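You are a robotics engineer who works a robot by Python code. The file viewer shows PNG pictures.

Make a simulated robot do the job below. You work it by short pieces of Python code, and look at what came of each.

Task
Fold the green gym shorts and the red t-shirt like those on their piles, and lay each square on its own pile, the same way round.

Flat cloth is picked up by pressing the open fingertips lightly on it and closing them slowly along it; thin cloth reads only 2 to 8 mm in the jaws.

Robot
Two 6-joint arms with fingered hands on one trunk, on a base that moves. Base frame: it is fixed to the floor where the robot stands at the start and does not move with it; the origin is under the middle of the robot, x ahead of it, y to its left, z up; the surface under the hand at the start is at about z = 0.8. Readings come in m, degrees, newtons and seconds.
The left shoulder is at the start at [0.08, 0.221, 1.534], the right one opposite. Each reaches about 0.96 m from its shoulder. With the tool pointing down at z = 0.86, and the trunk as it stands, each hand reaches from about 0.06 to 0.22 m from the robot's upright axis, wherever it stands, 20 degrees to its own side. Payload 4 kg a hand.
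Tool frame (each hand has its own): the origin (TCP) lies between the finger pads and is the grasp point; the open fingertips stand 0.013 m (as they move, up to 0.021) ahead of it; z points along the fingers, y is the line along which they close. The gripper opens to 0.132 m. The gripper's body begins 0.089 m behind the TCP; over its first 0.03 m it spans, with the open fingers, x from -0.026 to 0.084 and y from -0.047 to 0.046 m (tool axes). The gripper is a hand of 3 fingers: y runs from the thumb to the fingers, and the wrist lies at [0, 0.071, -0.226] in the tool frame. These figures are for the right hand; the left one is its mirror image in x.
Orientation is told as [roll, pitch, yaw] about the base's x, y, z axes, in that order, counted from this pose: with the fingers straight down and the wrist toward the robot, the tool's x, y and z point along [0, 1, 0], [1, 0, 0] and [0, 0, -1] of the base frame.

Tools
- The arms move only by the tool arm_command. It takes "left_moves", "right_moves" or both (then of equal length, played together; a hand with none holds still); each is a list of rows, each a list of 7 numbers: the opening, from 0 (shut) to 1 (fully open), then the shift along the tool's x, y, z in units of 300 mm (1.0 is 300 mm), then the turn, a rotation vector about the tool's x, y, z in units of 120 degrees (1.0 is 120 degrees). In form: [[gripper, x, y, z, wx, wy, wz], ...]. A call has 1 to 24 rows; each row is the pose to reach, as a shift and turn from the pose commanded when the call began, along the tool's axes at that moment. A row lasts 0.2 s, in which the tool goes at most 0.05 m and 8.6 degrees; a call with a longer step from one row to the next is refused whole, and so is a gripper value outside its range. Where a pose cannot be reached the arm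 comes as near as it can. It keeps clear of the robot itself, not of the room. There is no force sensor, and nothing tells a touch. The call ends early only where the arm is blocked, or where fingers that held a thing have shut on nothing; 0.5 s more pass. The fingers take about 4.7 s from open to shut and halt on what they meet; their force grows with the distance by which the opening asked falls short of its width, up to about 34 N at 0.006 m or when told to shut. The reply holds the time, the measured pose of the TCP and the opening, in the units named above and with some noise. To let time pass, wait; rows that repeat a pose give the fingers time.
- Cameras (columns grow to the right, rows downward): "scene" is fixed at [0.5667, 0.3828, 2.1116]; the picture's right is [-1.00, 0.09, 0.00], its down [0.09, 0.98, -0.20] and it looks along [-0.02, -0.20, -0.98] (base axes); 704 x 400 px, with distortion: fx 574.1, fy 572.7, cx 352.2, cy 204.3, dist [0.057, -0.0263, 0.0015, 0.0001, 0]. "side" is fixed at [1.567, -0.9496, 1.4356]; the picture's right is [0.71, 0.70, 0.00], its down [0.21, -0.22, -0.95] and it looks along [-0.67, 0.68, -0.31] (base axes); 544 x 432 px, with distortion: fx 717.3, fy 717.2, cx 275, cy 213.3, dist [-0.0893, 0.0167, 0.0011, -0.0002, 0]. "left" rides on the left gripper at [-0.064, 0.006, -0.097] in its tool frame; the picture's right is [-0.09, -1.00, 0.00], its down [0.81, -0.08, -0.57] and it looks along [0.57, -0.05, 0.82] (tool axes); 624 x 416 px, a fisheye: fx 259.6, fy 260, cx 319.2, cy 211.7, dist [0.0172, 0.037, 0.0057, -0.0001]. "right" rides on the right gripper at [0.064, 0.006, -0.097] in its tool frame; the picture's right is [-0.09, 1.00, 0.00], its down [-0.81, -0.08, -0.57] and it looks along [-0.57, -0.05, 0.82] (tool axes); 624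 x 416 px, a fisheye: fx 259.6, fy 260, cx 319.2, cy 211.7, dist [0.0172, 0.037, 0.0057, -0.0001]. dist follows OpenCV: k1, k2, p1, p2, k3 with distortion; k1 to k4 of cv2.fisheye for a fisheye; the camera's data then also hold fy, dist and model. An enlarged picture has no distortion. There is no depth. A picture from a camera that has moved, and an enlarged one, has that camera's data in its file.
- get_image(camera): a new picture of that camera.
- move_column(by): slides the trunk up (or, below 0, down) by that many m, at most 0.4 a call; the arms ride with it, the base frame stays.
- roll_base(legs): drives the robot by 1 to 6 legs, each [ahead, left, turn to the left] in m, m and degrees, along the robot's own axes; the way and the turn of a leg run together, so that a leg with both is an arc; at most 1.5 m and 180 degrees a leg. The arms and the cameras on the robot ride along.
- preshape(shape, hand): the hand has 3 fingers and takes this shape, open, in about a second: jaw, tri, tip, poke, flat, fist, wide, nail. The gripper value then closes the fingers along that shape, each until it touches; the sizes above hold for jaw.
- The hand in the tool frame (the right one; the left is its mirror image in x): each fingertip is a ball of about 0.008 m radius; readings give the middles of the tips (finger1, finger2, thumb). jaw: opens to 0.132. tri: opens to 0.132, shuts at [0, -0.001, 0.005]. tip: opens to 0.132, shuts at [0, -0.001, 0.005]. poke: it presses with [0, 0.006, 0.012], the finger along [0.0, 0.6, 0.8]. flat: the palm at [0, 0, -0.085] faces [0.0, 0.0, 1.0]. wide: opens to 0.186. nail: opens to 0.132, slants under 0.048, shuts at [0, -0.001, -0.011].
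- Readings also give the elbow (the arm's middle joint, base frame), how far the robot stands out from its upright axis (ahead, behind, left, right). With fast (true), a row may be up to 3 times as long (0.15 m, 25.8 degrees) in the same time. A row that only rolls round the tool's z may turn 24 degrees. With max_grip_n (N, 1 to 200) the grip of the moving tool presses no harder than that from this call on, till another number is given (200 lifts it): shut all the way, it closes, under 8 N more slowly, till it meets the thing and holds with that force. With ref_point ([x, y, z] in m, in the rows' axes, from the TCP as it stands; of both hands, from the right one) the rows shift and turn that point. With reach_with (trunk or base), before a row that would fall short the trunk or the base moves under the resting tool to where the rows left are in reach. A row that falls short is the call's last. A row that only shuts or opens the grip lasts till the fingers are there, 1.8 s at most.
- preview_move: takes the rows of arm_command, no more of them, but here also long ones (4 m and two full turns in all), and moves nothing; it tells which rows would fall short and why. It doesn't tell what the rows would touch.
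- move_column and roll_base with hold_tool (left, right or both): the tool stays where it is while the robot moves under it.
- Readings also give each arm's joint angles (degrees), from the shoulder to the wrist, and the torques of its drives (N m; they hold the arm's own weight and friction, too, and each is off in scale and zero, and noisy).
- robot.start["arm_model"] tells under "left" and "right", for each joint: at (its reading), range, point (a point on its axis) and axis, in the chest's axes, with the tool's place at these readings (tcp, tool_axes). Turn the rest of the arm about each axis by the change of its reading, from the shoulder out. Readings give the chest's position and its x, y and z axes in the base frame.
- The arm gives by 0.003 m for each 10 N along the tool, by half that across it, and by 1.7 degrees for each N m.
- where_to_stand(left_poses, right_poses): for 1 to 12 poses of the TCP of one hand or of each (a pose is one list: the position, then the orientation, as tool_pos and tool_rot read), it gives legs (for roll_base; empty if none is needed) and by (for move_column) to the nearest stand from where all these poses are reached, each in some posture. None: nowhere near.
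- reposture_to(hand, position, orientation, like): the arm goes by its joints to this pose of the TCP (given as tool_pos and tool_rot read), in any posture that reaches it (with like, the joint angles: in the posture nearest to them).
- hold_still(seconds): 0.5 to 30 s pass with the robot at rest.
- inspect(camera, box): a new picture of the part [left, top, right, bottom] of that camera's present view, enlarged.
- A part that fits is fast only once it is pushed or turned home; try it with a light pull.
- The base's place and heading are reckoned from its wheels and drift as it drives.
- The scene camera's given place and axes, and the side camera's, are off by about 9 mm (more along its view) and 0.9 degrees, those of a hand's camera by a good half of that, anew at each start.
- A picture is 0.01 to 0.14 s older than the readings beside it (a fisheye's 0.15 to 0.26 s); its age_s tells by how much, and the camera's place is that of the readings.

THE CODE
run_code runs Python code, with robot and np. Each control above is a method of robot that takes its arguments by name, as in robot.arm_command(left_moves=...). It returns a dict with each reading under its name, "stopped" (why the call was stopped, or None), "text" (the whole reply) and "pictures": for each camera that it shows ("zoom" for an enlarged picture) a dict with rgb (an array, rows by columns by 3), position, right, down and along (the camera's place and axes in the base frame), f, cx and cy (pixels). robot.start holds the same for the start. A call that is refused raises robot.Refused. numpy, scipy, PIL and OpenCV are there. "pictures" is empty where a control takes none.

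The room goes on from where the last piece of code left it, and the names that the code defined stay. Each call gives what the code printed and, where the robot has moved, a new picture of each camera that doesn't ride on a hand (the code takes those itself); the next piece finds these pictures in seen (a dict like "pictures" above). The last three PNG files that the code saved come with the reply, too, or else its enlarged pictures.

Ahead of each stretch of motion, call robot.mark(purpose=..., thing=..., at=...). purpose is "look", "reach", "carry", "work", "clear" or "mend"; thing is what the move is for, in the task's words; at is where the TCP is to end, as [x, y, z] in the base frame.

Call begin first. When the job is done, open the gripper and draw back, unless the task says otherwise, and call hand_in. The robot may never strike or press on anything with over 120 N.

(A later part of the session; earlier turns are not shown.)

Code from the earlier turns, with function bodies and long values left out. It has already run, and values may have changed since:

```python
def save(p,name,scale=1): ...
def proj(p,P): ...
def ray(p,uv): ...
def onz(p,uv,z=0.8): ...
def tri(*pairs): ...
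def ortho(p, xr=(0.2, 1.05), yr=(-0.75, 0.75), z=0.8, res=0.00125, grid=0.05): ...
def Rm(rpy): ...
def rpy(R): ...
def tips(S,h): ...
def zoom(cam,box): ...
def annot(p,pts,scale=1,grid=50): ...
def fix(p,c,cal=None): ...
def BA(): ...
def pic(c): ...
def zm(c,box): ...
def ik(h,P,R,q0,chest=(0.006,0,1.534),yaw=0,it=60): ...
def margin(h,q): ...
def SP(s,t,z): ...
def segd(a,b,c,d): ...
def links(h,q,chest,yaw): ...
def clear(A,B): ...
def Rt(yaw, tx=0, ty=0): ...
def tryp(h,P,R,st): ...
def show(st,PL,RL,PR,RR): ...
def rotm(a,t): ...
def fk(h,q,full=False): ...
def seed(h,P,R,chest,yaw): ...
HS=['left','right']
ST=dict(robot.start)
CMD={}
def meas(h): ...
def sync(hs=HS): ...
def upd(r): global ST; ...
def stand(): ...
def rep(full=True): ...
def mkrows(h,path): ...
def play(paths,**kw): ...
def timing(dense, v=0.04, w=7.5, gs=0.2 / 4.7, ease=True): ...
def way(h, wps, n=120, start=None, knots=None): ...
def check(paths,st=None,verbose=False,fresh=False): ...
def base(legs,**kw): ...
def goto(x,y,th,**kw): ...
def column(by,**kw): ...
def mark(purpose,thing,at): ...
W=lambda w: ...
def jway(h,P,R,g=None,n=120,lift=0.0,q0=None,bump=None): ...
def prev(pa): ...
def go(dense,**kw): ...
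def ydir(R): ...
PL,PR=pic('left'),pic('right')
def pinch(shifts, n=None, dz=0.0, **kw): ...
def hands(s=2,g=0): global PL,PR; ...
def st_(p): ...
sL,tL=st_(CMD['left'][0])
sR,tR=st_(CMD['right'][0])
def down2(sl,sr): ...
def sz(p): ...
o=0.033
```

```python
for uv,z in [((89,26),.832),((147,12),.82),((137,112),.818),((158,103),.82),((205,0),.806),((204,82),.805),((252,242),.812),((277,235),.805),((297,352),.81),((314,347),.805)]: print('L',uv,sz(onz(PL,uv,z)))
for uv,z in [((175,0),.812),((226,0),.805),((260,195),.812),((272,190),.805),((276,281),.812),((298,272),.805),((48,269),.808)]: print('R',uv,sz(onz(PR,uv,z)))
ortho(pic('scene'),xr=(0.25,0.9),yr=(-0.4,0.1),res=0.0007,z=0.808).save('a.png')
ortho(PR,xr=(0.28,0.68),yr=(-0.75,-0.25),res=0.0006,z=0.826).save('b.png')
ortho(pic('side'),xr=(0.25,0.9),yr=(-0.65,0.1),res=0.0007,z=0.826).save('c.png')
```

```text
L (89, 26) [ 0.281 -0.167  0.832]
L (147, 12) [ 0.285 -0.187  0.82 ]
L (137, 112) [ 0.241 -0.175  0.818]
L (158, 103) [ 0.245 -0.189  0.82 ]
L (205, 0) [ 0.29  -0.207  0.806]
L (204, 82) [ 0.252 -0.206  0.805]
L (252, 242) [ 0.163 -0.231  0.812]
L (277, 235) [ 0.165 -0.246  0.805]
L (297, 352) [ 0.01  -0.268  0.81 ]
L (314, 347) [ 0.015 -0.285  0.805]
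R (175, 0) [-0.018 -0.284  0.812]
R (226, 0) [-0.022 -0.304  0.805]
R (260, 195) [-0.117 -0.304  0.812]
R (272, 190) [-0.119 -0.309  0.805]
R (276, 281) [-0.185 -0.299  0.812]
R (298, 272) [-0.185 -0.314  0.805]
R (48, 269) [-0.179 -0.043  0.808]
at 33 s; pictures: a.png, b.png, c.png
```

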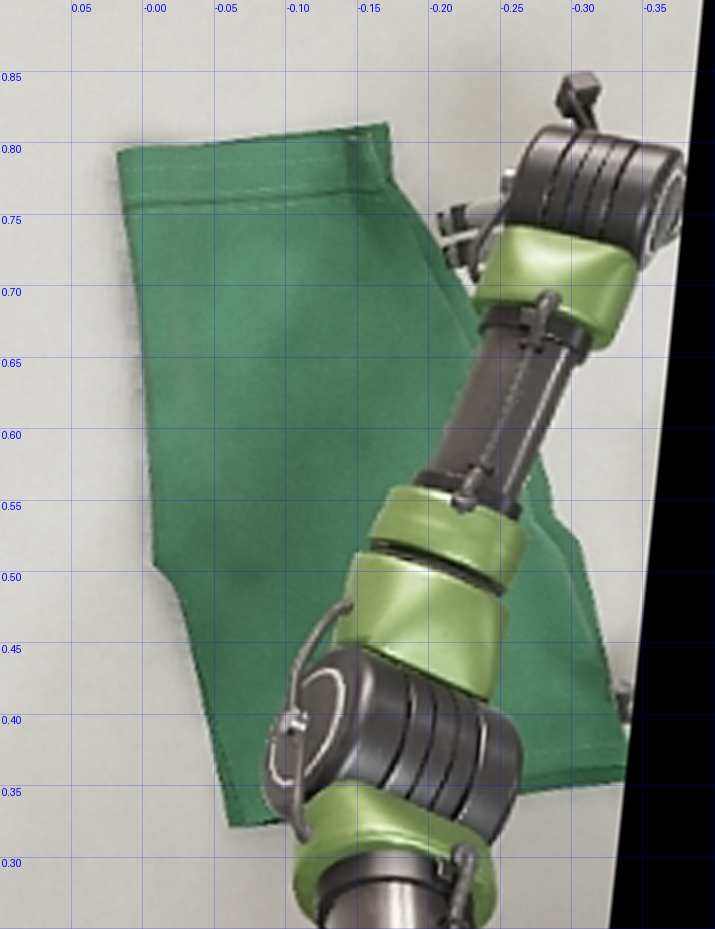

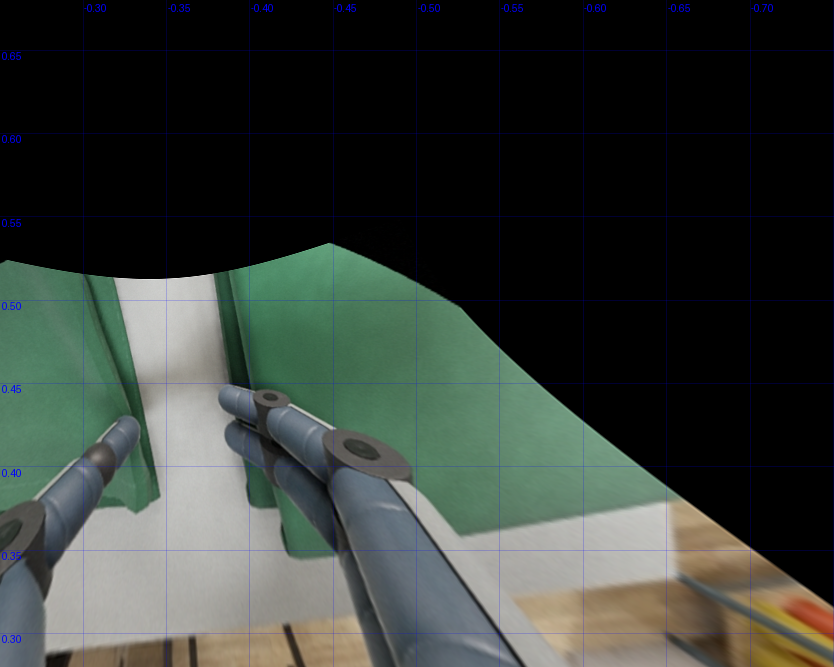

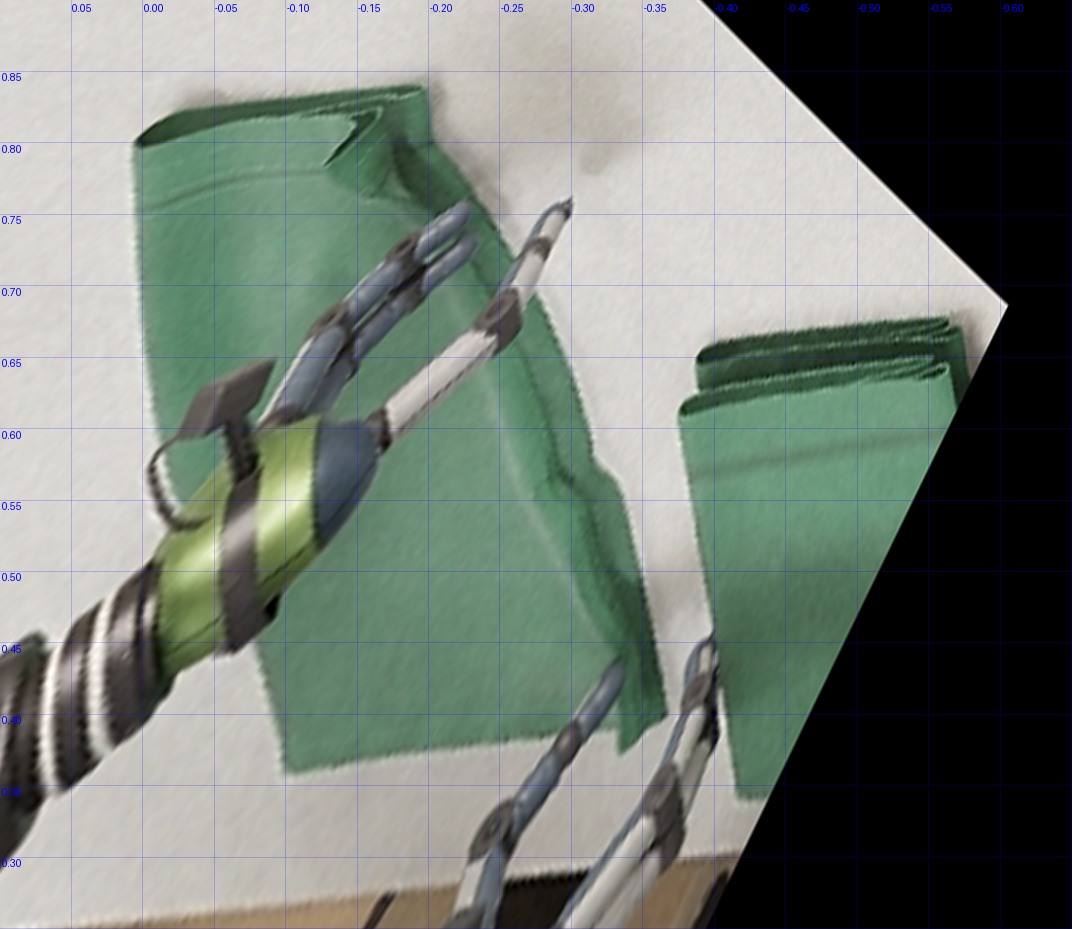

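```python
gL=np.array([0.5316,-0.033,0.816]);gR=np.array([0.554,-0.245,0.816])
for ch in (1.5,1.53,1.56,1.58):
    for bx in (0.104,0.06):
        show((bx,-0.16,0,ch),gL,Rt(6),gR,Rt(6))
print('lifted')
for ch in (1.53,1.56):
    for ln in (30,45,60):
        show((0.104,-0.16,0,ch),gL+[0.05,0,0.31],Rt(6,0,ln),gR+[0.05,0,0.31],Rt(6,0,ln))
print('pile')
for st in [(0.0,-0.45,0,1.53),(-0.05,-0.5,8,1.53),(-0.1,-0.55,8,1.53),(-0.1,-0.55,8,1.45)]:
    for ln in (45,60,75):
        show(st,[0.355,-0.44,0.845],Rt(8,0,ln),[0.386,-0.65,0.845],Rt(8,0,ln))
```

```text
(0.104, -0.16, 0, 1.5) L [ -12   10   70   13 -115   20] 0.022 R [ -18   16   61    9 -115   13] 0.012 clear 0.093 elb z 1.14 1.15
(0.06, -0.16, 0, 1.5) L [ -10   18   59   12 -115   18] 0.003 R [ -16   25   48    7 -112   11] 0.000 clear 0.093 elb z 1.16 1.18
(0.104, -0.16, 0, 1.53) L [ -12   12   62   12 -112   18] 0.000 R [ -18   19   52    8 -110   12] 0.000 clear 0.093 elb z 1.17 1.19
(0.06, -0.16, 0, 1.53) L [ -10   20   50   11 -109   16] 0.000 R [ -16   29   35    7 -104   10] 0.000 clear 0.093 elb z 1.19 1.22
(0.104, -0.16, 0, 1.56) L [ -12   14   53   12 -106   17] 0.000 R [ -18   23   40    8 -103   11] 0.000 clear 0.093 elb z 1.21 1.23
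(0.06, -0.16, 0, 1.56) L [ -10   25   37   11 -101   15] 0.000 R [-16  34  22   7 -95   9] 0.007 clear 0.095 elb z 1.24 1.27
(0.104, -0.16, 0, 1.58) L [ -12   17   45   11 -101   16] 0.000 R [-18  27  28   8 -95  10] 0.000 clear 0.093 elb z 1.23 1.27
(0.06, -0.16, 0, 1.58) L [-10  31  21  11 -91  13] 0.000 R [-16  33  22   7 -94   8] 0.023 clear 0.098 elb z 1.28 1.29
lifted
(0.104, -0.16, 0, 1.53) L [ -13    6  129   10 -115   26] 0.193 R [ -21   12  123    0 -115   16] 0.200 clear 0.072 elb z 1.16 1.17
(0.104, -0.16, 0, 1.53) L [ -16   -4  132    3 -115   22] 0.049 R [ -24    2  126   -7 -115   16] 0.065 clear 0.091 elb z 1.15 1.16
(0.104, -0.16, 0, 1.53) L [ -20  -14  135   -3 -100   22] 0.000 R [ -28   -7  129  -13 -105   19] 0.000 clear 0.093 elb z 1.16 1.15
(0.104, -0.16, 0, 1.56) L [ -13    4  124    9 -115   24] 0.144 R [ -21    9  118    0 -115   16] 0.152 clear 0.076 elb z 1.19 1.20
(0.104, -0.16, 0, 1.56) L [ -16   -6  129    3 -115   22] 0.010 R [ -24    0  122   -6 -115   17] 0.027 clear 0.093 elb z 1.18 1.19
(0.104, -0.16, 0, 1.56) L [-20 -16 131  -3 -95  23] 0.000 R [ -28   -9  125  -13 -100   20] 0.000 clear 0.093 elb z 1.19 1.18
pile
(0.0, -0.45, 0, 1.53) L [-50 -16  94  -1 -71  56] 0.000 R [ -9 -24 100  -6 -72   5] 0.000 clear 0.092 elb z 1.16 1.17
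(0.0, -0.45, 0, 1.53) L [-59 -18  90 -17 -58  72] 0.000 R [-12 -29  96 -12 -49  13] 0.000 clear 0.092 elb z 1.16 1.18
(0.0, -0.45, 0, 1.53) L [-69 -17  80 -40 -51  96] 0.000 R [-16 -30  87 -31 -28  35] 0.000 clear 0.092 elb z 1.16 1.19
(-0.05, -0.5, 8, 1.53) L [-40 -11  90   2 -72  38] 0.000 R [ -9 -20  98  -7 -74  13] 0.000 clear 0.092 elb z 1.15 1.17
(-0.05, -0.5, 8, 1.53) L [-47 -15  87 -10 -54  48] 0.000 R [-14 -25  94 -15 -53  24] 0.000 clear 0.092 elb z 1.16 1.17
(-0.05, -0.5, 8, 1.53) L [-53 -15  78 -33 -38  71] 0.000 R [-20 -26  85 -36 -36  49] 0.000 clear 0.092 elb z 1.16 1.18
(-0.1, -0.55, 8, 1.53) L [-28  -7  86   3 -73  25] 0.000 R [-16 -11  90  -7 -77  19] 0.000 clear 0.092 elb z 1.15 1.15
(-0.1, -0.55, 8, 1.53) L [-32 -12  85  -4 -52  31] 0.000 R [-20 -16  88 -17 -58  30] 0.000 clear 0.092 elb z 1.16 1.16
(-0.1, -0.55, 8, 1.53) L [-35 -14  77 -21 -31  47] 0.000 R [-25 -17  80 -36 -41  52] 0.000 clear 0.092 elb z 1.16 1.16
(-0.1, -0.55, 8, 1.45) L [-28  -9 102   3 -86  26] 0.000 R [-16 -13 106  -7 -90  18] 0.000 clear 0.092 elb z 1.07 1.08
(-0.1, -0.55, 8, 1.45) L [-32 -16 102  -3 -66  30] 0.000 R [-20 -19 105 -15 -70  26] 0.000 clear 0.092 elb z 1.08 1.08
(-0.1, -0.55, 8, 1.45) L [-35 -19  96 -15 -44  40] 0.000 R [-25 -22  98 -29 -52  42] 0.000 clear 0.092 elb z 1.08 1.09
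at 33 s; pictures: none, as the robot has not moved
```

```python
mark('mend','green gym shorts',SP(0.272,-0.26,0.83))
pr=CMD['right'][0]
go({'left':way('left',[(SP(0.225,-0.235,0.858),),(SP(0.268,-0.135-o,0.85),),(SP(0.27,-0.133-o,0.825),),(SP(0.27,-0.18-o,0.8215),),(SP(0.27,-0.222-o,0.821),),(SP(0.265,-0.24-o,0.845),)],knots=[0,1,2,3,4,5,6]),
    'right':way('right',[(pr+[0.01,0.01,0.03],),(pr+[0.05,0.05,0.04],Rt(-78))])},v=0.018)
rep();hands(2,0)
annot(zm('side',[20,250,340,380]),None,2.5,0).save('c.png')
```

```text
rows 18 clear 0.183 min elbow/wrist z 1.014 {'left': 'err 0.0088 margin 10 jump 11 minz 0.821', 'right': 'err 0.0002 margin 1 jump 2 minz 0.832'}
left hand would fall short: row 15, 16 (row 15: the arm is stretched; short by 0.005 m and 0.0 degrees; another posture of the arm reaches the last pose; with reach_with the robot looks for a place from which the rows are in reach)
left fingertips at the last pose, as now bent (base frame): [[0.804, -0.205, 0.84], [0.78, -0.209, 0.84], [0.804, -0.273, 0.841]]
right fingertips at the last pose, as now bent (base frame): [[0.492, -0.337, 0.865], [0.469, -0.343, 0.865], [0.467, -0.276, 0.866]]
left [ 0.7382 -0.248   0.8283] [-0.1, -0.1, 99.8] open 0.0502 err mm [-0.1 -0.5  0.3] 0.2deg q [-24  36  52  35 -67 116]
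right [ 0.4244 -0.359   0.8305] [0.2, 0.0, -82.0] open 0.0492 err mm [0.3 0.1 0.5] 0.2deg q [  11  -20  122   41 -111   83]
t 33.1 base [0.1044, -0.1604, 0.0] chest [0.1071, -0.1611, 1.3893]
at 33 s; pictures: scene, side, a.png, b.png, c.png
```

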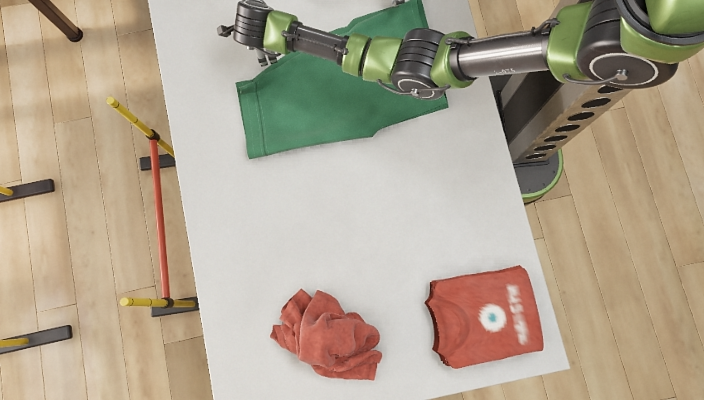

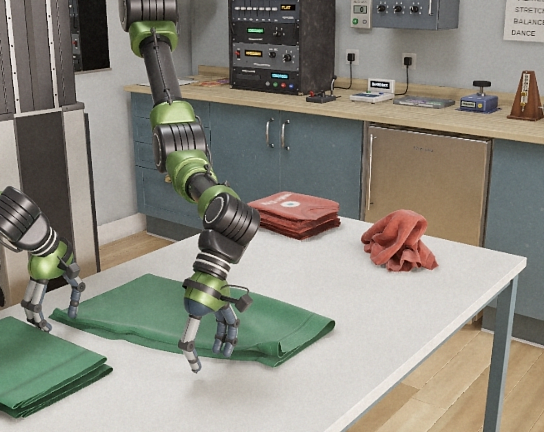

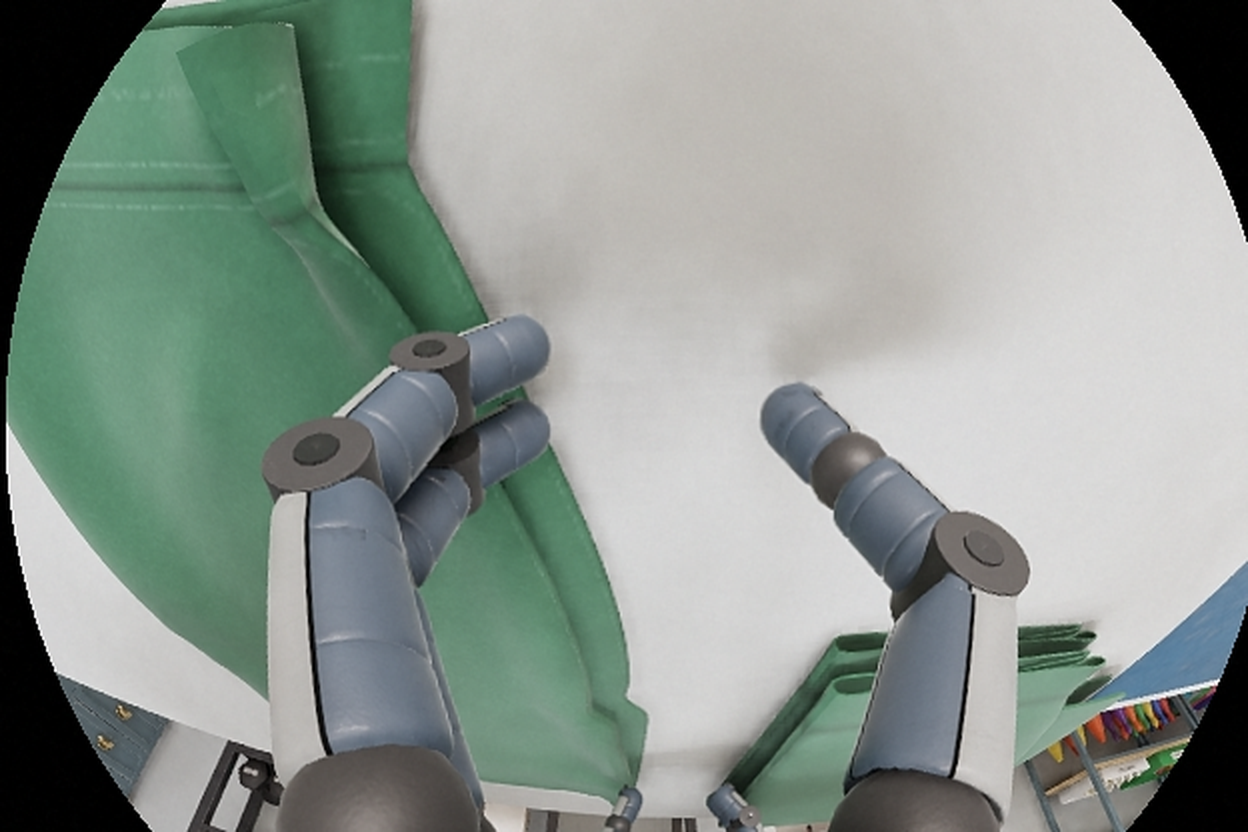

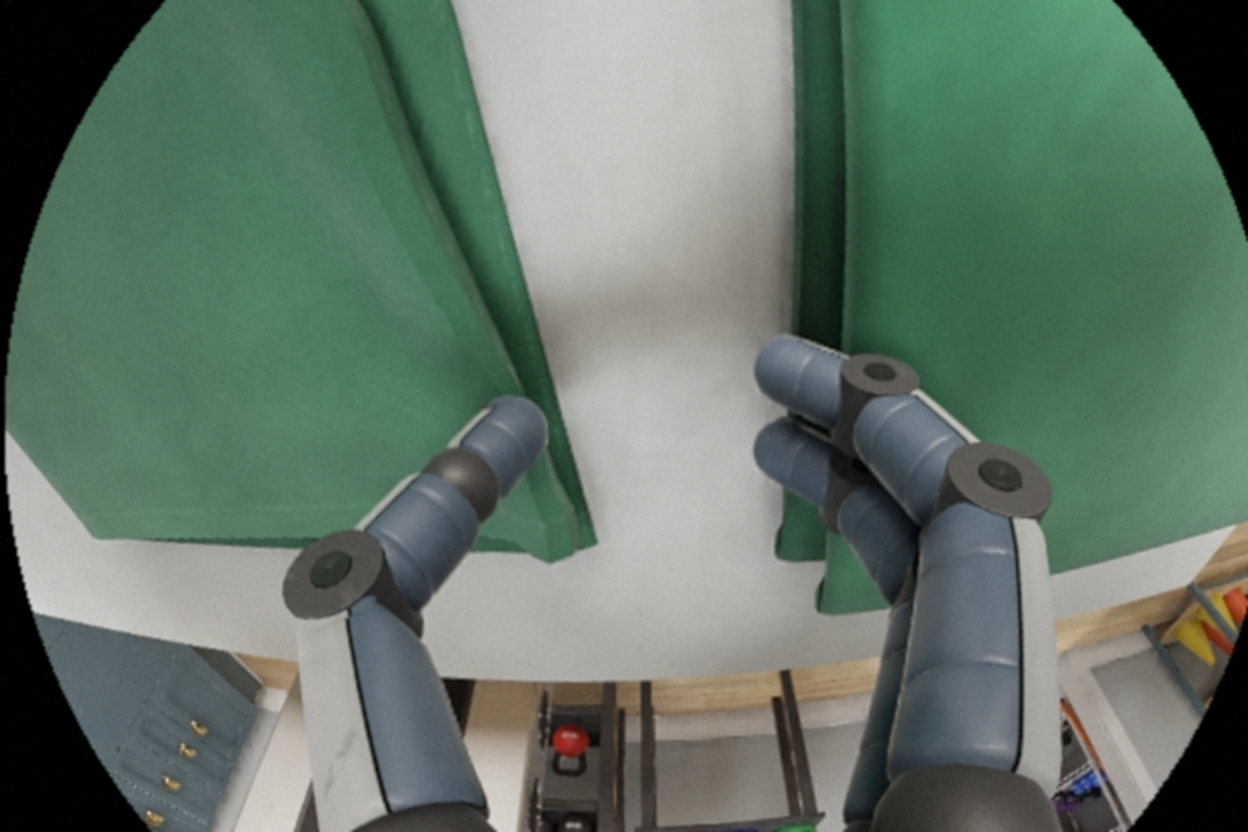

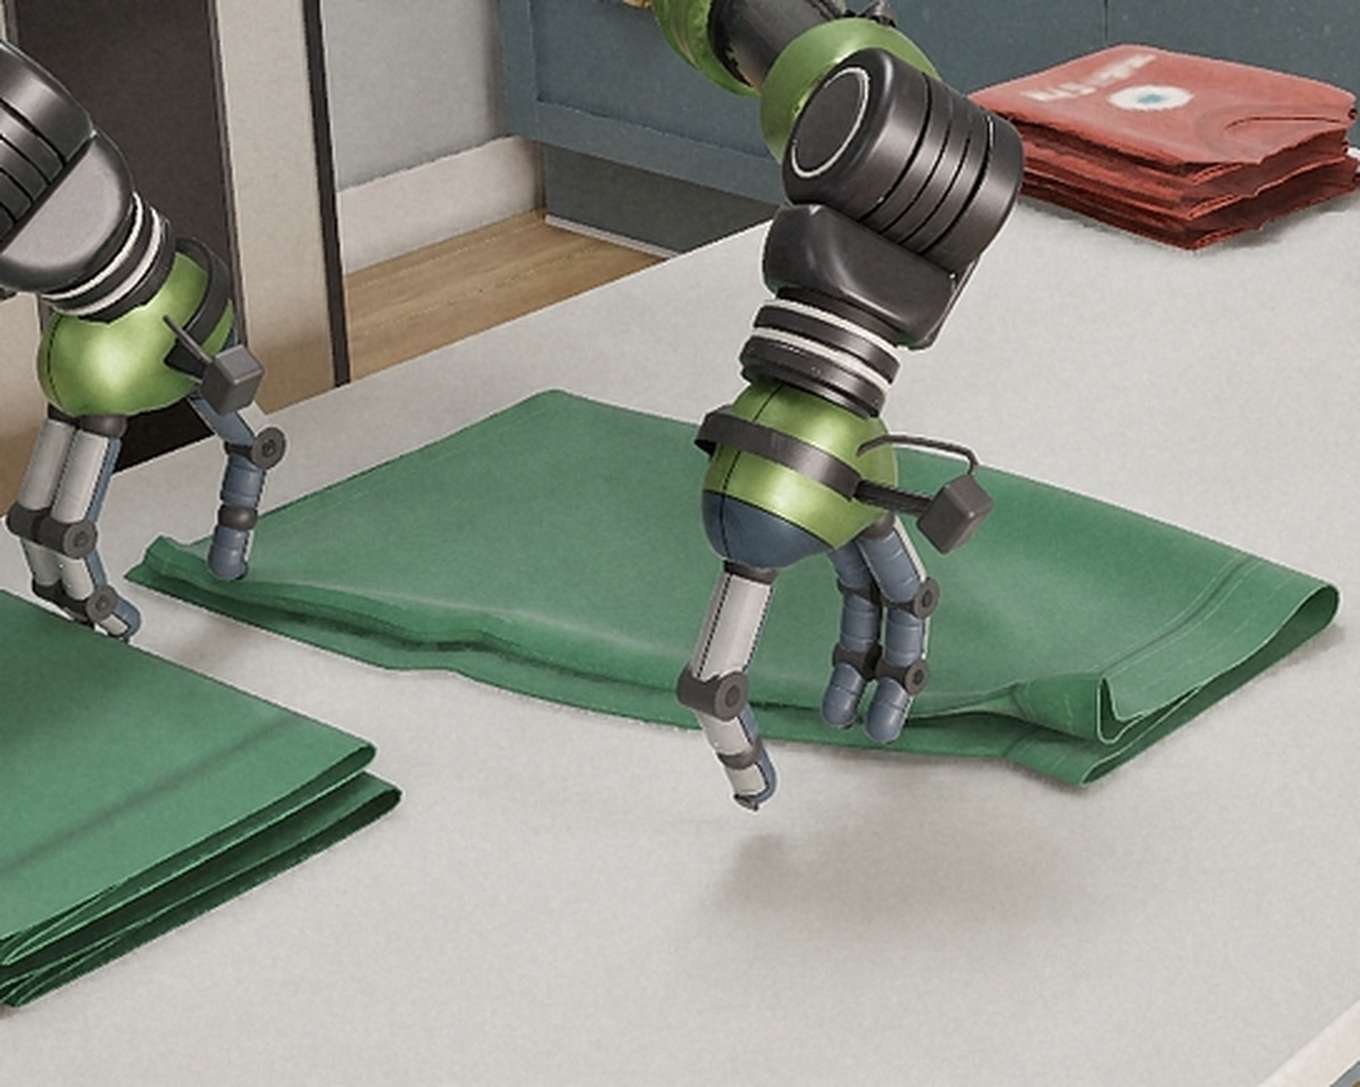

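```python
Rb=Rt(100,-12,0);e=0.0068
if go({'left':way('left',[(SP(0.225,-0.235,0.862),Rt(100,-6)),(SP(0.268,-0.135-o,0.85+e),Rb),(SP(0.27,-0.133-o,0.825+e),),(SP(0.27,-0.18-o,0.8215+e),),(SP(0.27,-0.222-o,0.821+e),),(SP(0.265,-0.24-o,0.845+e),)],knots=[0,1,2,3,4,5,6]),
    'right':way('right',[(pr+[0.01,0.01,0.03],),(pr+[0.05,0.05,0.04],Rt(-82))])},v=0.018):
    rep();column(0.166);rep()
    annot(zm('side',[20,250,340,380]),None,2,0).save('c.png')
    ortho(pic('scene'),xr=(0.25,0.9),yr=(-0.4,0.1),res=0.0007,z=0.808).save('a.png')
```

```text
rows 18 clear 0.172 min elbow/wrist z 1.014 {'left': 'err 0.4982 margin 0 jump 254 minz 0.828', 'right': 'err 0.0002 margin 2 jump 2 minz 0.832'}
left [ 0.7981 -0.2401  0.8517] [2.2, 11.6, 100.0] open 0.0498 err mm [ 0.5 -1.2 -0.1] 0.3deg q [-17  47  33  52 -64 100]
right [ 0.474  -0.3102  0.8702] [0.2, 0.0, -82.0] open 0.0504 err mm [-0.1 -1.1  0.2] 0.2deg q [   0  -12  122   43 -110   97]
t 37.4 base [0.1044, -0.1604, 0.0] chest [0.108, -0.1614, 1.3893]
left [ 0.7986 -0.24    1.0171] [2.2, 11.6, 100.1] open 0.0498 err mm [0. 0. 0.] 0.0deg q [-17  47  33  52 -64 100]
right [ 0.4746 -0.3099  1.0354] [0.2, 0.0, -82.0] open 0.0504 err mm [0. 0. 0.] 0.0deg q [   0  -12  122   43 -110   97]
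t 40.3 base [0.1044, -0.1604, 0.0] chest [0.1086, -0.1614, 1.5549]
at 40 s; pictures: scene, side, c.png, a.png
```

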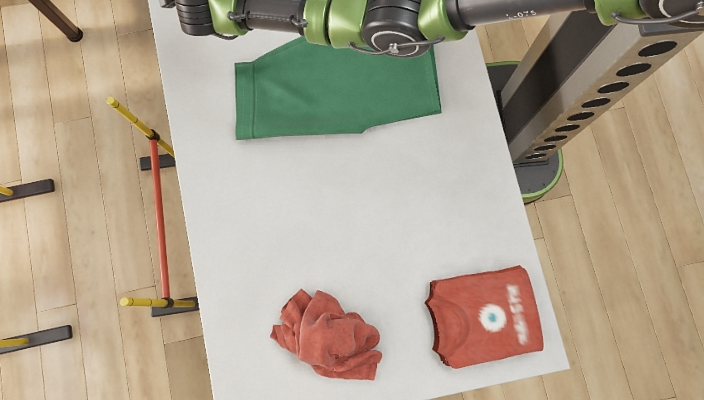

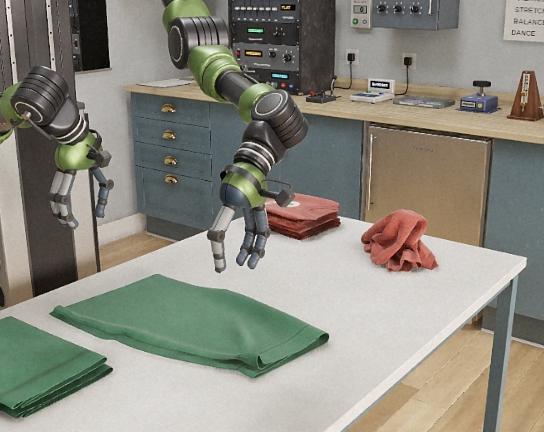

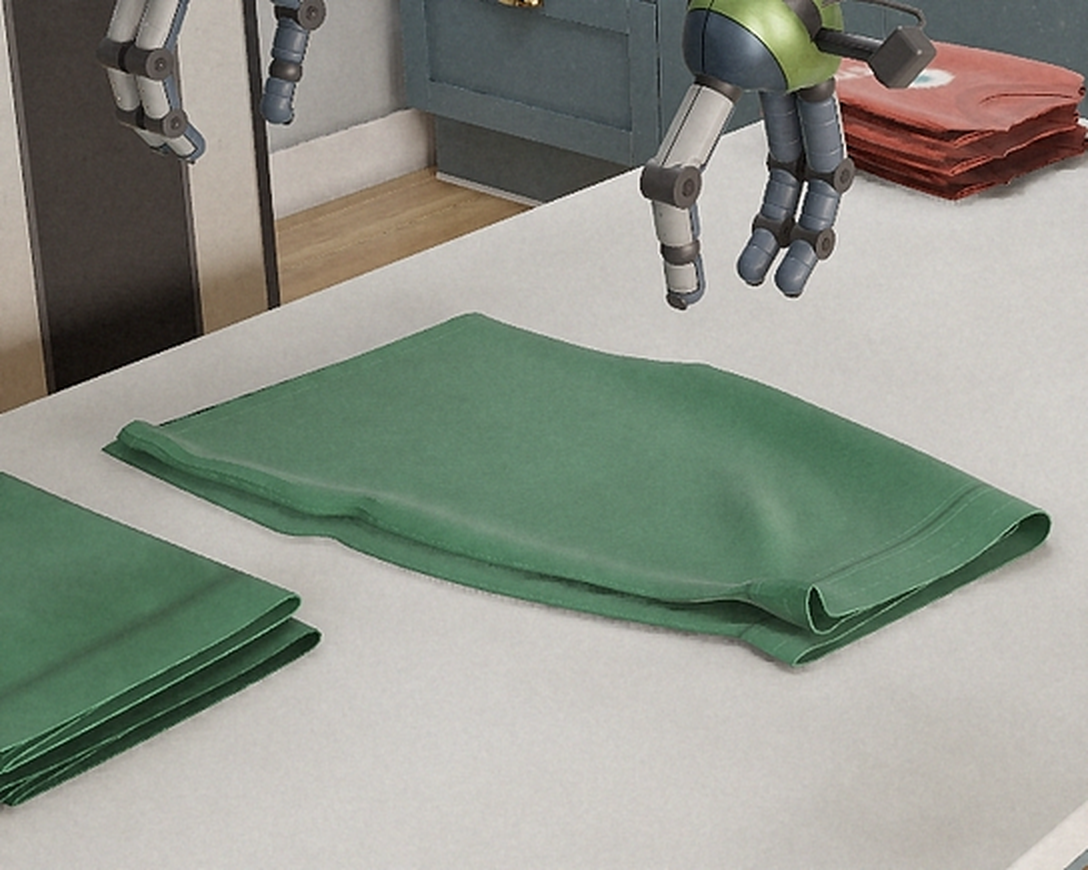

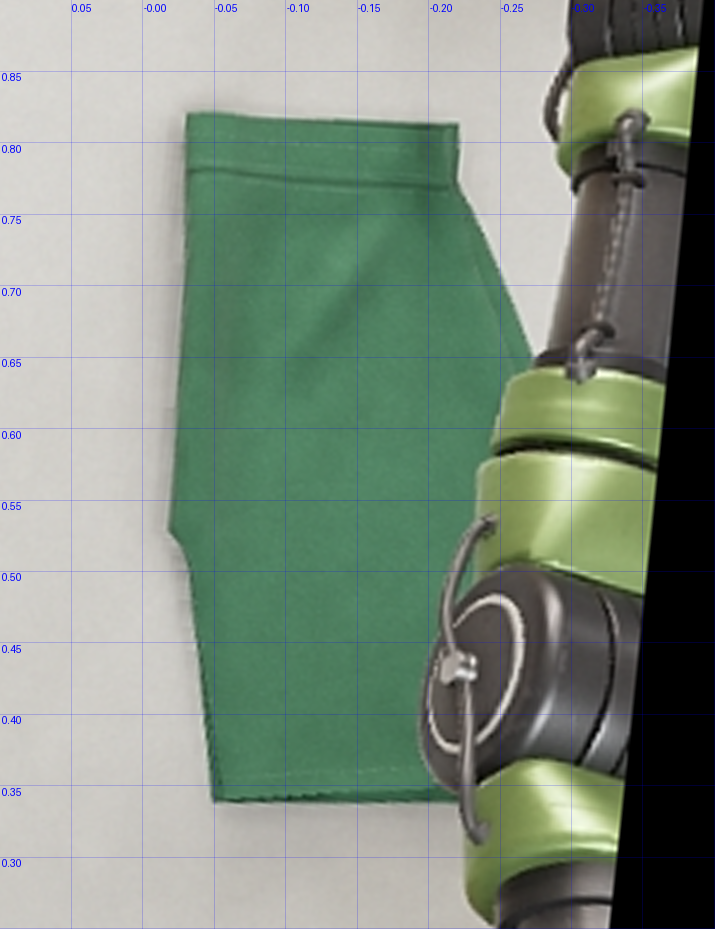

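```python
gL=np.array([0.553,-0.047,0.816]);gR=np.array([0.546,-0.258,0.816]);RG=Rt(-2)
show(stand(),gL,RG,gR,RG);show(stand(),gL+[0,0,0.04],RG,gR+[0,0,0.04],RG)
mark('reach','green gym shorts',gL)
if go({'left':jway('left',gL+[0,0,0.04],RG,W(0.07)),'right':jway('right',gR+[0,0,0.04],RG,W(0.07),bump=[0,0,0,0,6,0])}):
    rep();sync();PL,PR=pic('left'),pic('right')
    def foot(h,z=0.806): t=tips(ST,h);t[:,2]=z;return list(t)
    annot(PL,foot('left'),2).save('a.png');annot(PR,foot('right'),2).save('b.png')
```

```text
(0.1086, -0.1614, 0.0, 1.5549) L [ -14   18   48    8 -106   11] 0.000 R [ -16   18   49   12 -105   17] 0.000 clear 0.091 elb z 1.21 1.21
(0.1086, -0.1614, 0.0, 1.5549) L [ -14   15   61    8 -115   13] 0.000 R [ -16   14   62   12 -114   19] 0.000 clear 0.091 elb z 1.20 1.20
rows 16 clear 0.084 min elbow/wrist z 1.082 {'left': 'err 0.0000 margin 0 jump 7 minz 0.856', 'right': 'err 0.0000 margin 1 jump 6 minz 0.856'}
left [ 0.5519 -0.0469  0.8556] [-0.2, -0.1, -2.0] open 0.0682 err mm [-1.1  0.1 -0.4] 0.2deg q [ -14   14   63    9 -115   13]
right [ 0.5451 -0.2573  0.8561] [-0.1, 0.2, -2.0] open 0.0686 err mm [-0.9  0.7  0.1] 0.2deg q [ -16   13   64   12 -115   19]
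t 44.0 base [0.1044, -0.1604, 0.0] chest [0.1082, -0.1604, 1.5549]
at 44 s; pictures: scene, side, a.png, b.png
```

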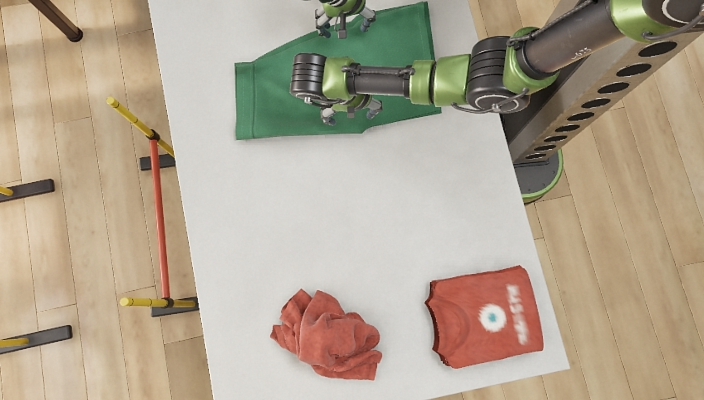

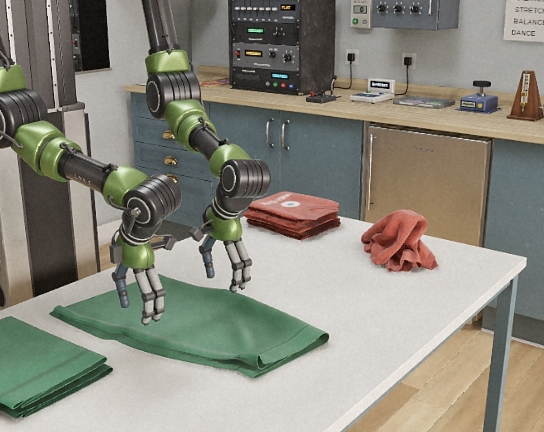

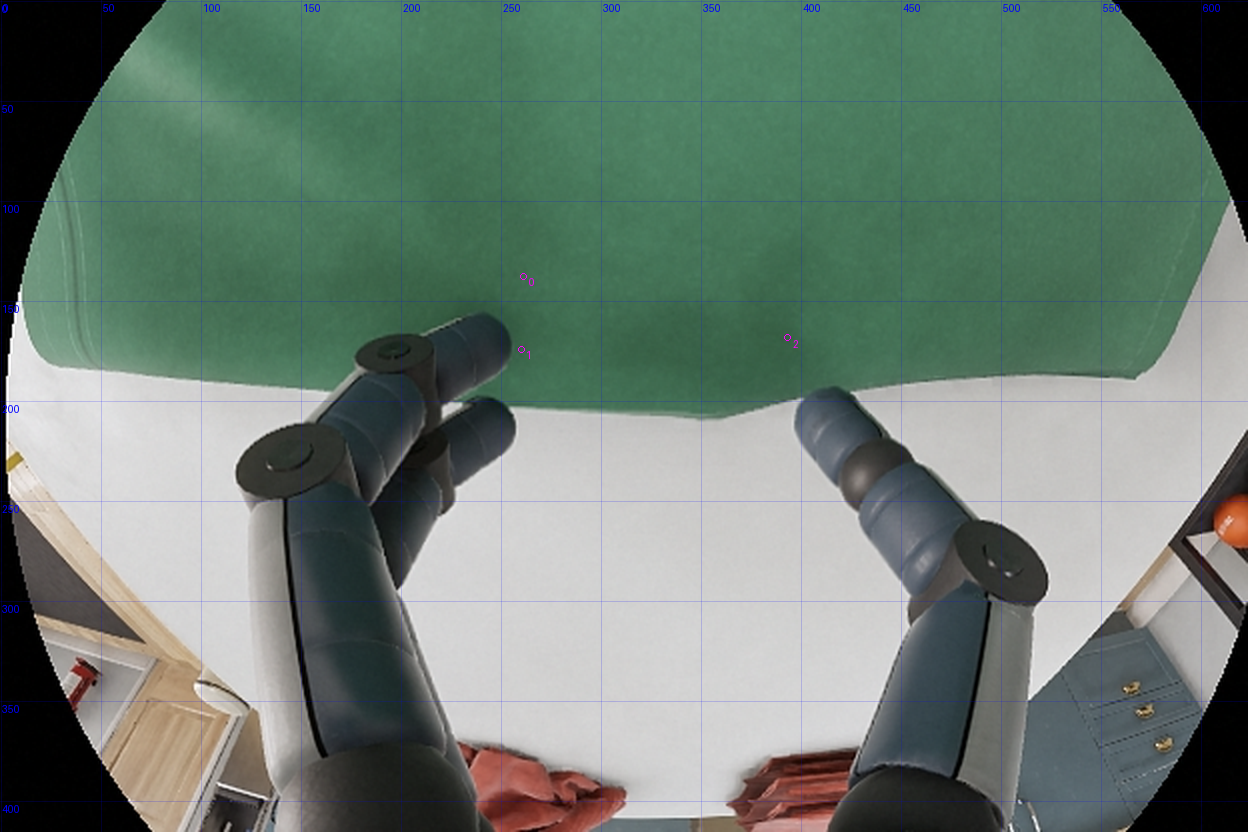

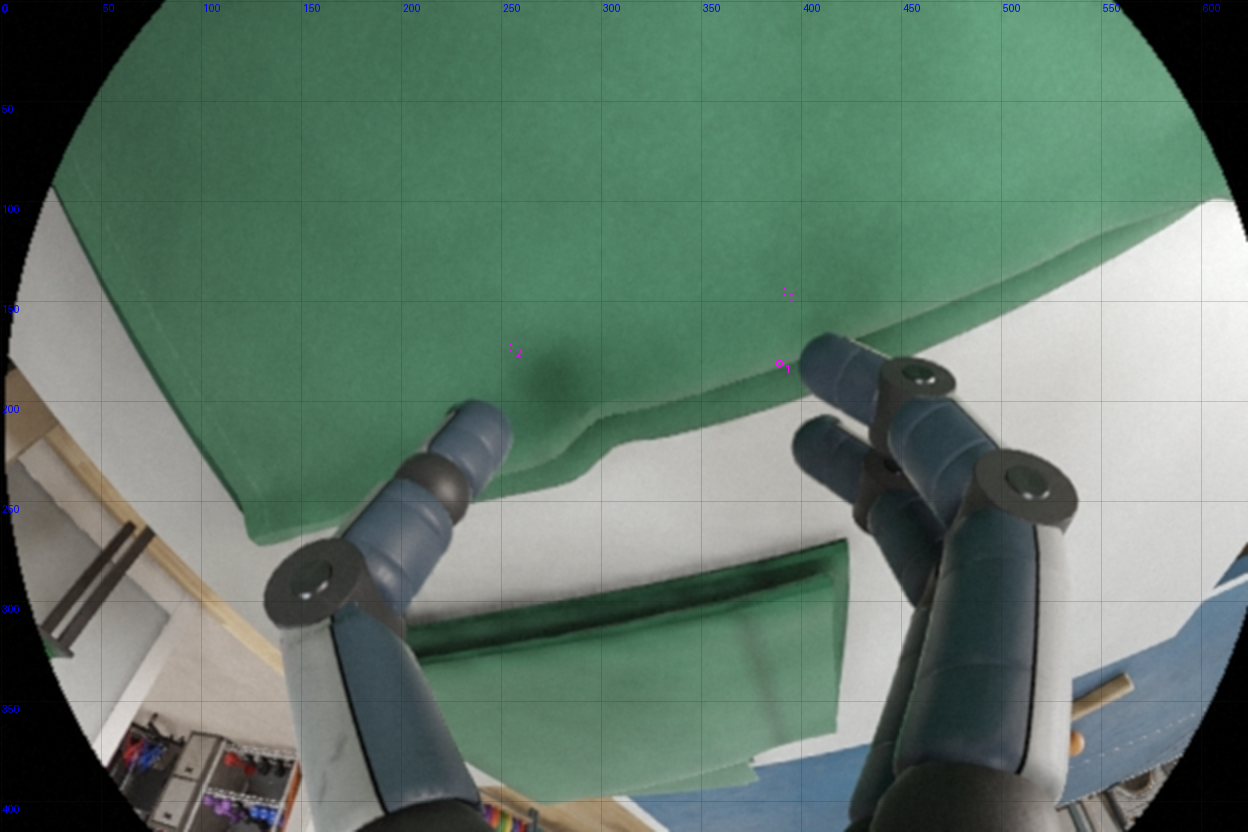

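```python
print('crotch',onz(PL,(357,208),0.815),'waist',onz(PL,(25,181),0.815),'hem in',onz(PL,(567,188),0.805),'hem out',onz(PR,(122,255),0.805),'notch',onz(PR,(305,221),0.803))
gL=np.array([0.554,-0.045,0.8158]);gR=np.array([0.547,-0.250,0.8158])
tq0={h:np.array(ST[h+'_joint torques']) for h in HS}
go({'left':way('left',[(gL+[0,0,0.015],RG),(gL,RG)]),'right':way('right',[(gR+[0,0,0.015],RG),(gR,RG)])},v=0.015);rep()
mark('work','green gym shorts',gL)
pinch({'left':np.zeros(3),'right':np.zeros(3)},dz=-0.0015);rep();hands()
for h in HS: print(ST[h+'_fingertips'],tips(ST,h)[:,2]-0.008)
annot(zm('side',[80,250,280,370]),None,2,0).save('c.png')
```

```text
crotch [ 0.5305897  -0.01970403  0.815     ] waist [ 0.82348629 -0.03254406  0.815     ] hem in [ 0.33861937 -0.04712231  0.805     ] hem out [ 0.33914315 -0.31818247  0.805     ] notch [ 0.52688349 -0.29883933  0.803     ]
rows 5 clear 0.085 min elbow/wrist z 1.041 {'left': 'err 0.0001 margin 1 jump 4 minz 0.816', 'right': 'err 0.0001 margin 2 jump 4 minz 0.816'}
left [ 0.5543 -0.0455  0.8181] [-0.1, -0.5, -2.1] open 0.0682 err mm [ 0.3 -0.5  2.3] 0.5deg q [ -14   18   50    8 -107   11]
right [ 0.5469 -0.2495  0.8177] [-0.1, 0.0, -2.1] open 0.0686 err mm [-0.1  0.5  1.9] 0.1deg q [ -16   17   50   12 -106   18]
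t 45.5 base [0.1044, -0.1605, 0.0] chest [0.1063, -0.1607, 1.5552]
left [ 0.555  -0.0456  0.8166] [-0.1, -0.3, -2.0] open 0.0136 err mm [ 1.  -0.6  2.3] 0.3deg q [ -14   18   50    8 -106   11]
right [ 0.5476 -0.2496  0.8157] [-0.1, 0.2, -2.1] open 0.0128 err mm [0.6 0.4 1.4] 0.2deg q [ -16   18   50   12 -106   18]
t 52.6 base [0.1045, -0.1604, 0.0] chest [0.1076, -0.1604, 1.555]
[[-0.0118, 0.0103, 0.0036], [0.0116, 0.0103, 0.0024], [-0.0001, -0.0077, -0.0004]] [0.80507458 0.80623372 0.80895985]
[[0.0121, 0.0093, 0.0042], [-0.0121, 0.0092, 0.0034], [0.0004, -0.0091, 0.0009]] [0.80344645 0.80428903 0.80683107]
at 53 s; pictures: scene, side, a.png, b.png, c.png
```

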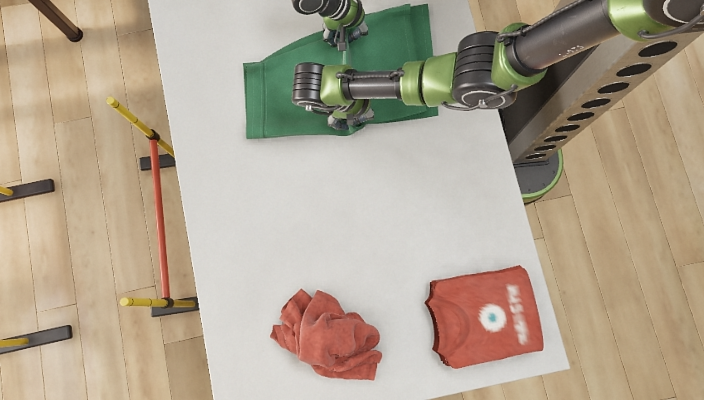

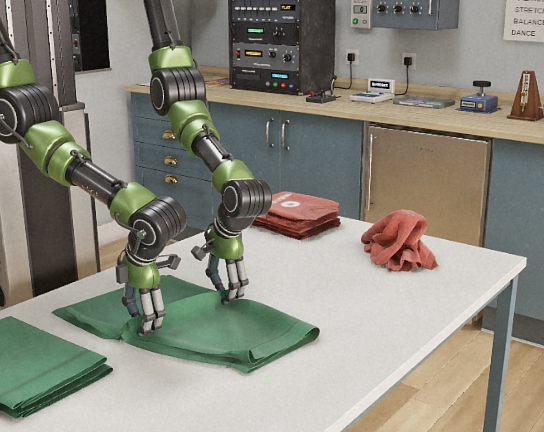

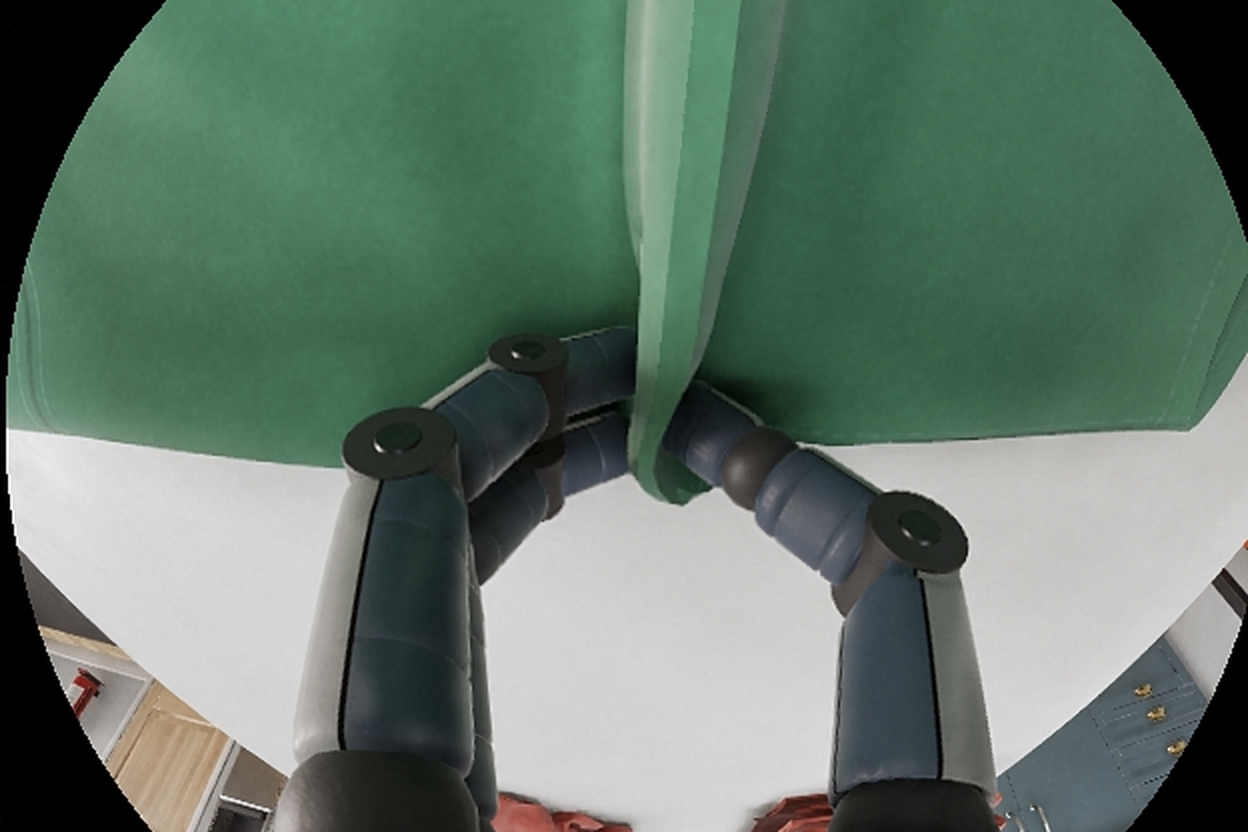

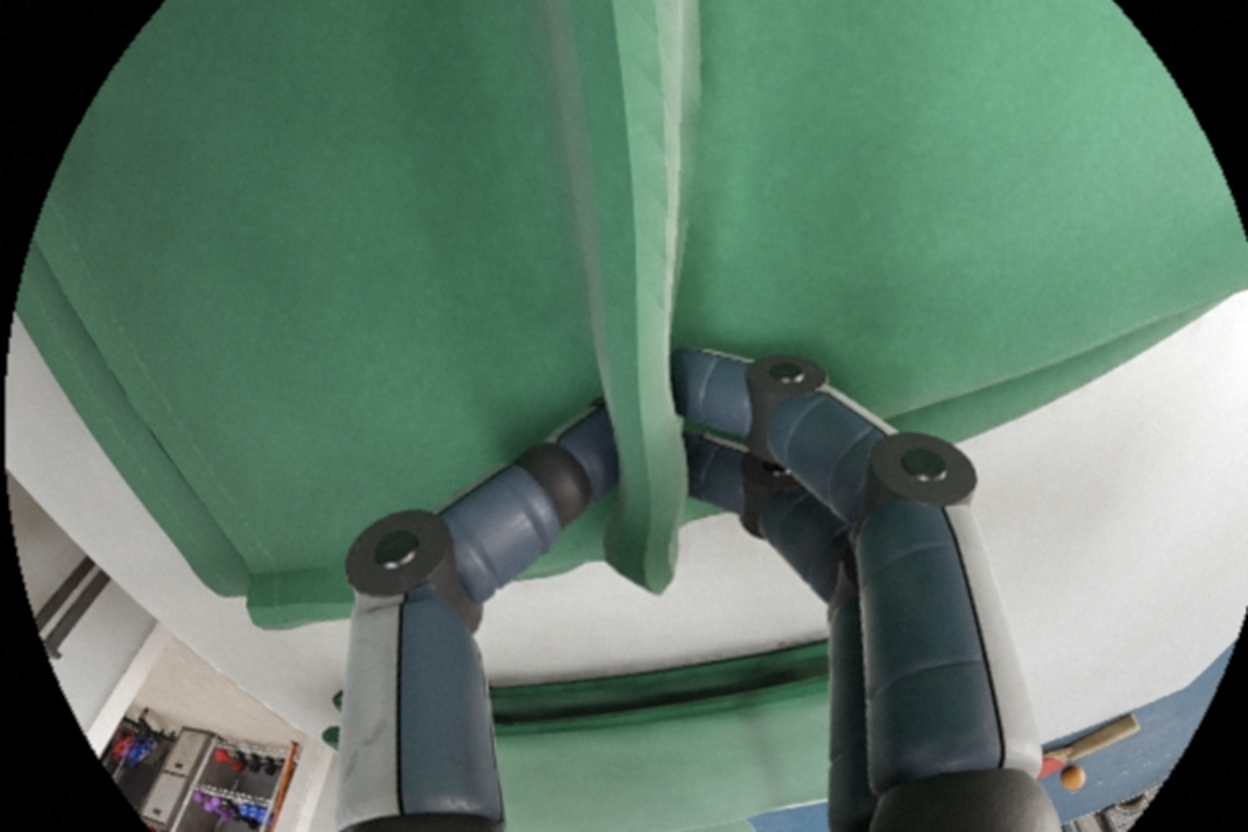

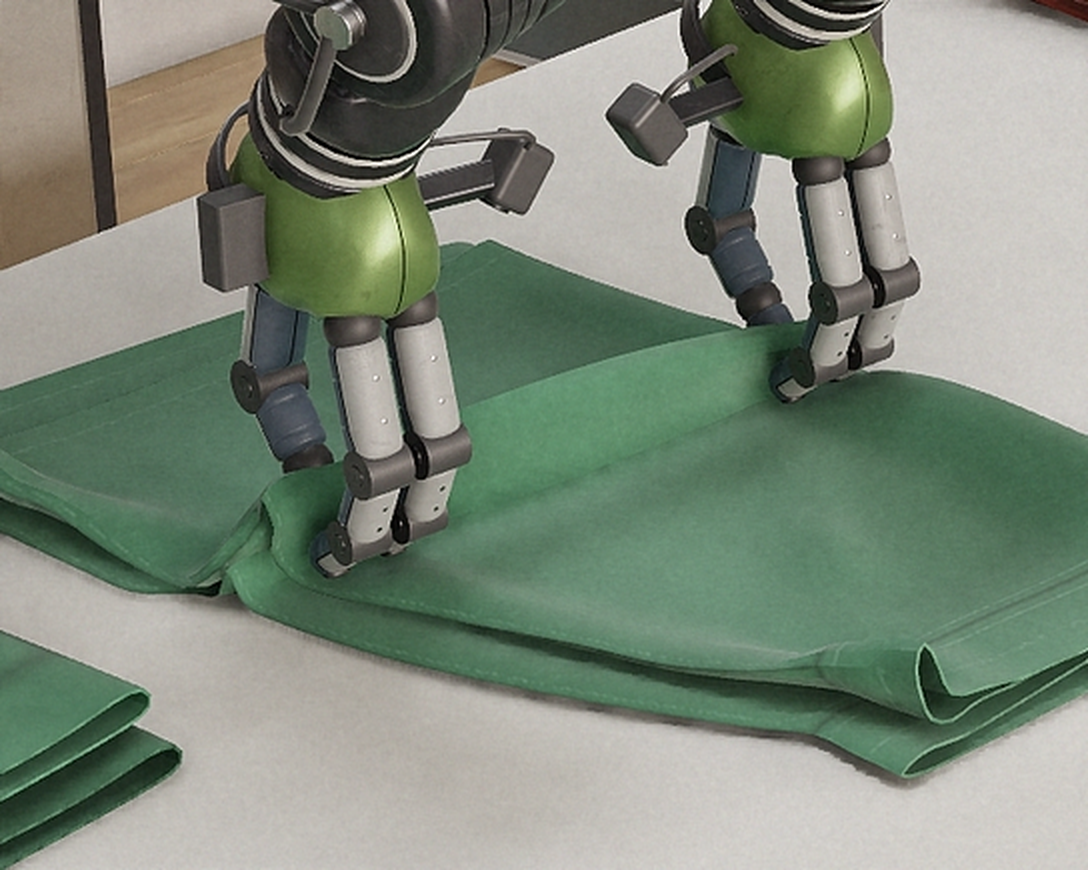

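```python
mark('carry','green gym shorts',[0.36,-0.45,0.85])
pL,pR=CMD['left'][0].copy(),CMD['right'][0].copy()
go({'left':way('left',[(pL+[0,0,0.03],Rt(-2,0,3)),(pL+[0,0,0.08],Rt(-2,0,14))]),'right':way('right',[(pR+[0,0,0.03],Rt(-2,0,3)),(pR+[0,0,0.08],Rt(-2,0,14))])},v=0.02)
rep();annot(zm('side',[50,220,300,380]),None,2.2,0).save('c.png');annot(pic('right'),None,1.6,0).save('b.png')
```

```text
rows 6 clear 0.085 min elbow/wrist z 1.050 {'left': 'err 0.0001 margin 2 jump 9 minz 0.823', 'right': 'err 0.0001 margin 3 jump 9 minz 0.823'}
left [ 0.5536 -0.0453  0.8947] [0.4, -14.1, -1.9] open 0.013 err mm [-0.4 -0.3  0.4] 0.2deg q [ -16    3   85    6 -113   15]
right [ 0.5469 -0.2497  0.8948] [0.4, -14.0, -2.2] open 0.0126 err mm [-0.1  0.3  0.5] 0.2deg q [ -19    2   85   10 -112   23]
t 54.3 base [0.1044, -0.1604, 0.0] chest [0.1073, -0.1604, 1.5549]
at 54 s; pictures: scene, side, c.png, b.png
```

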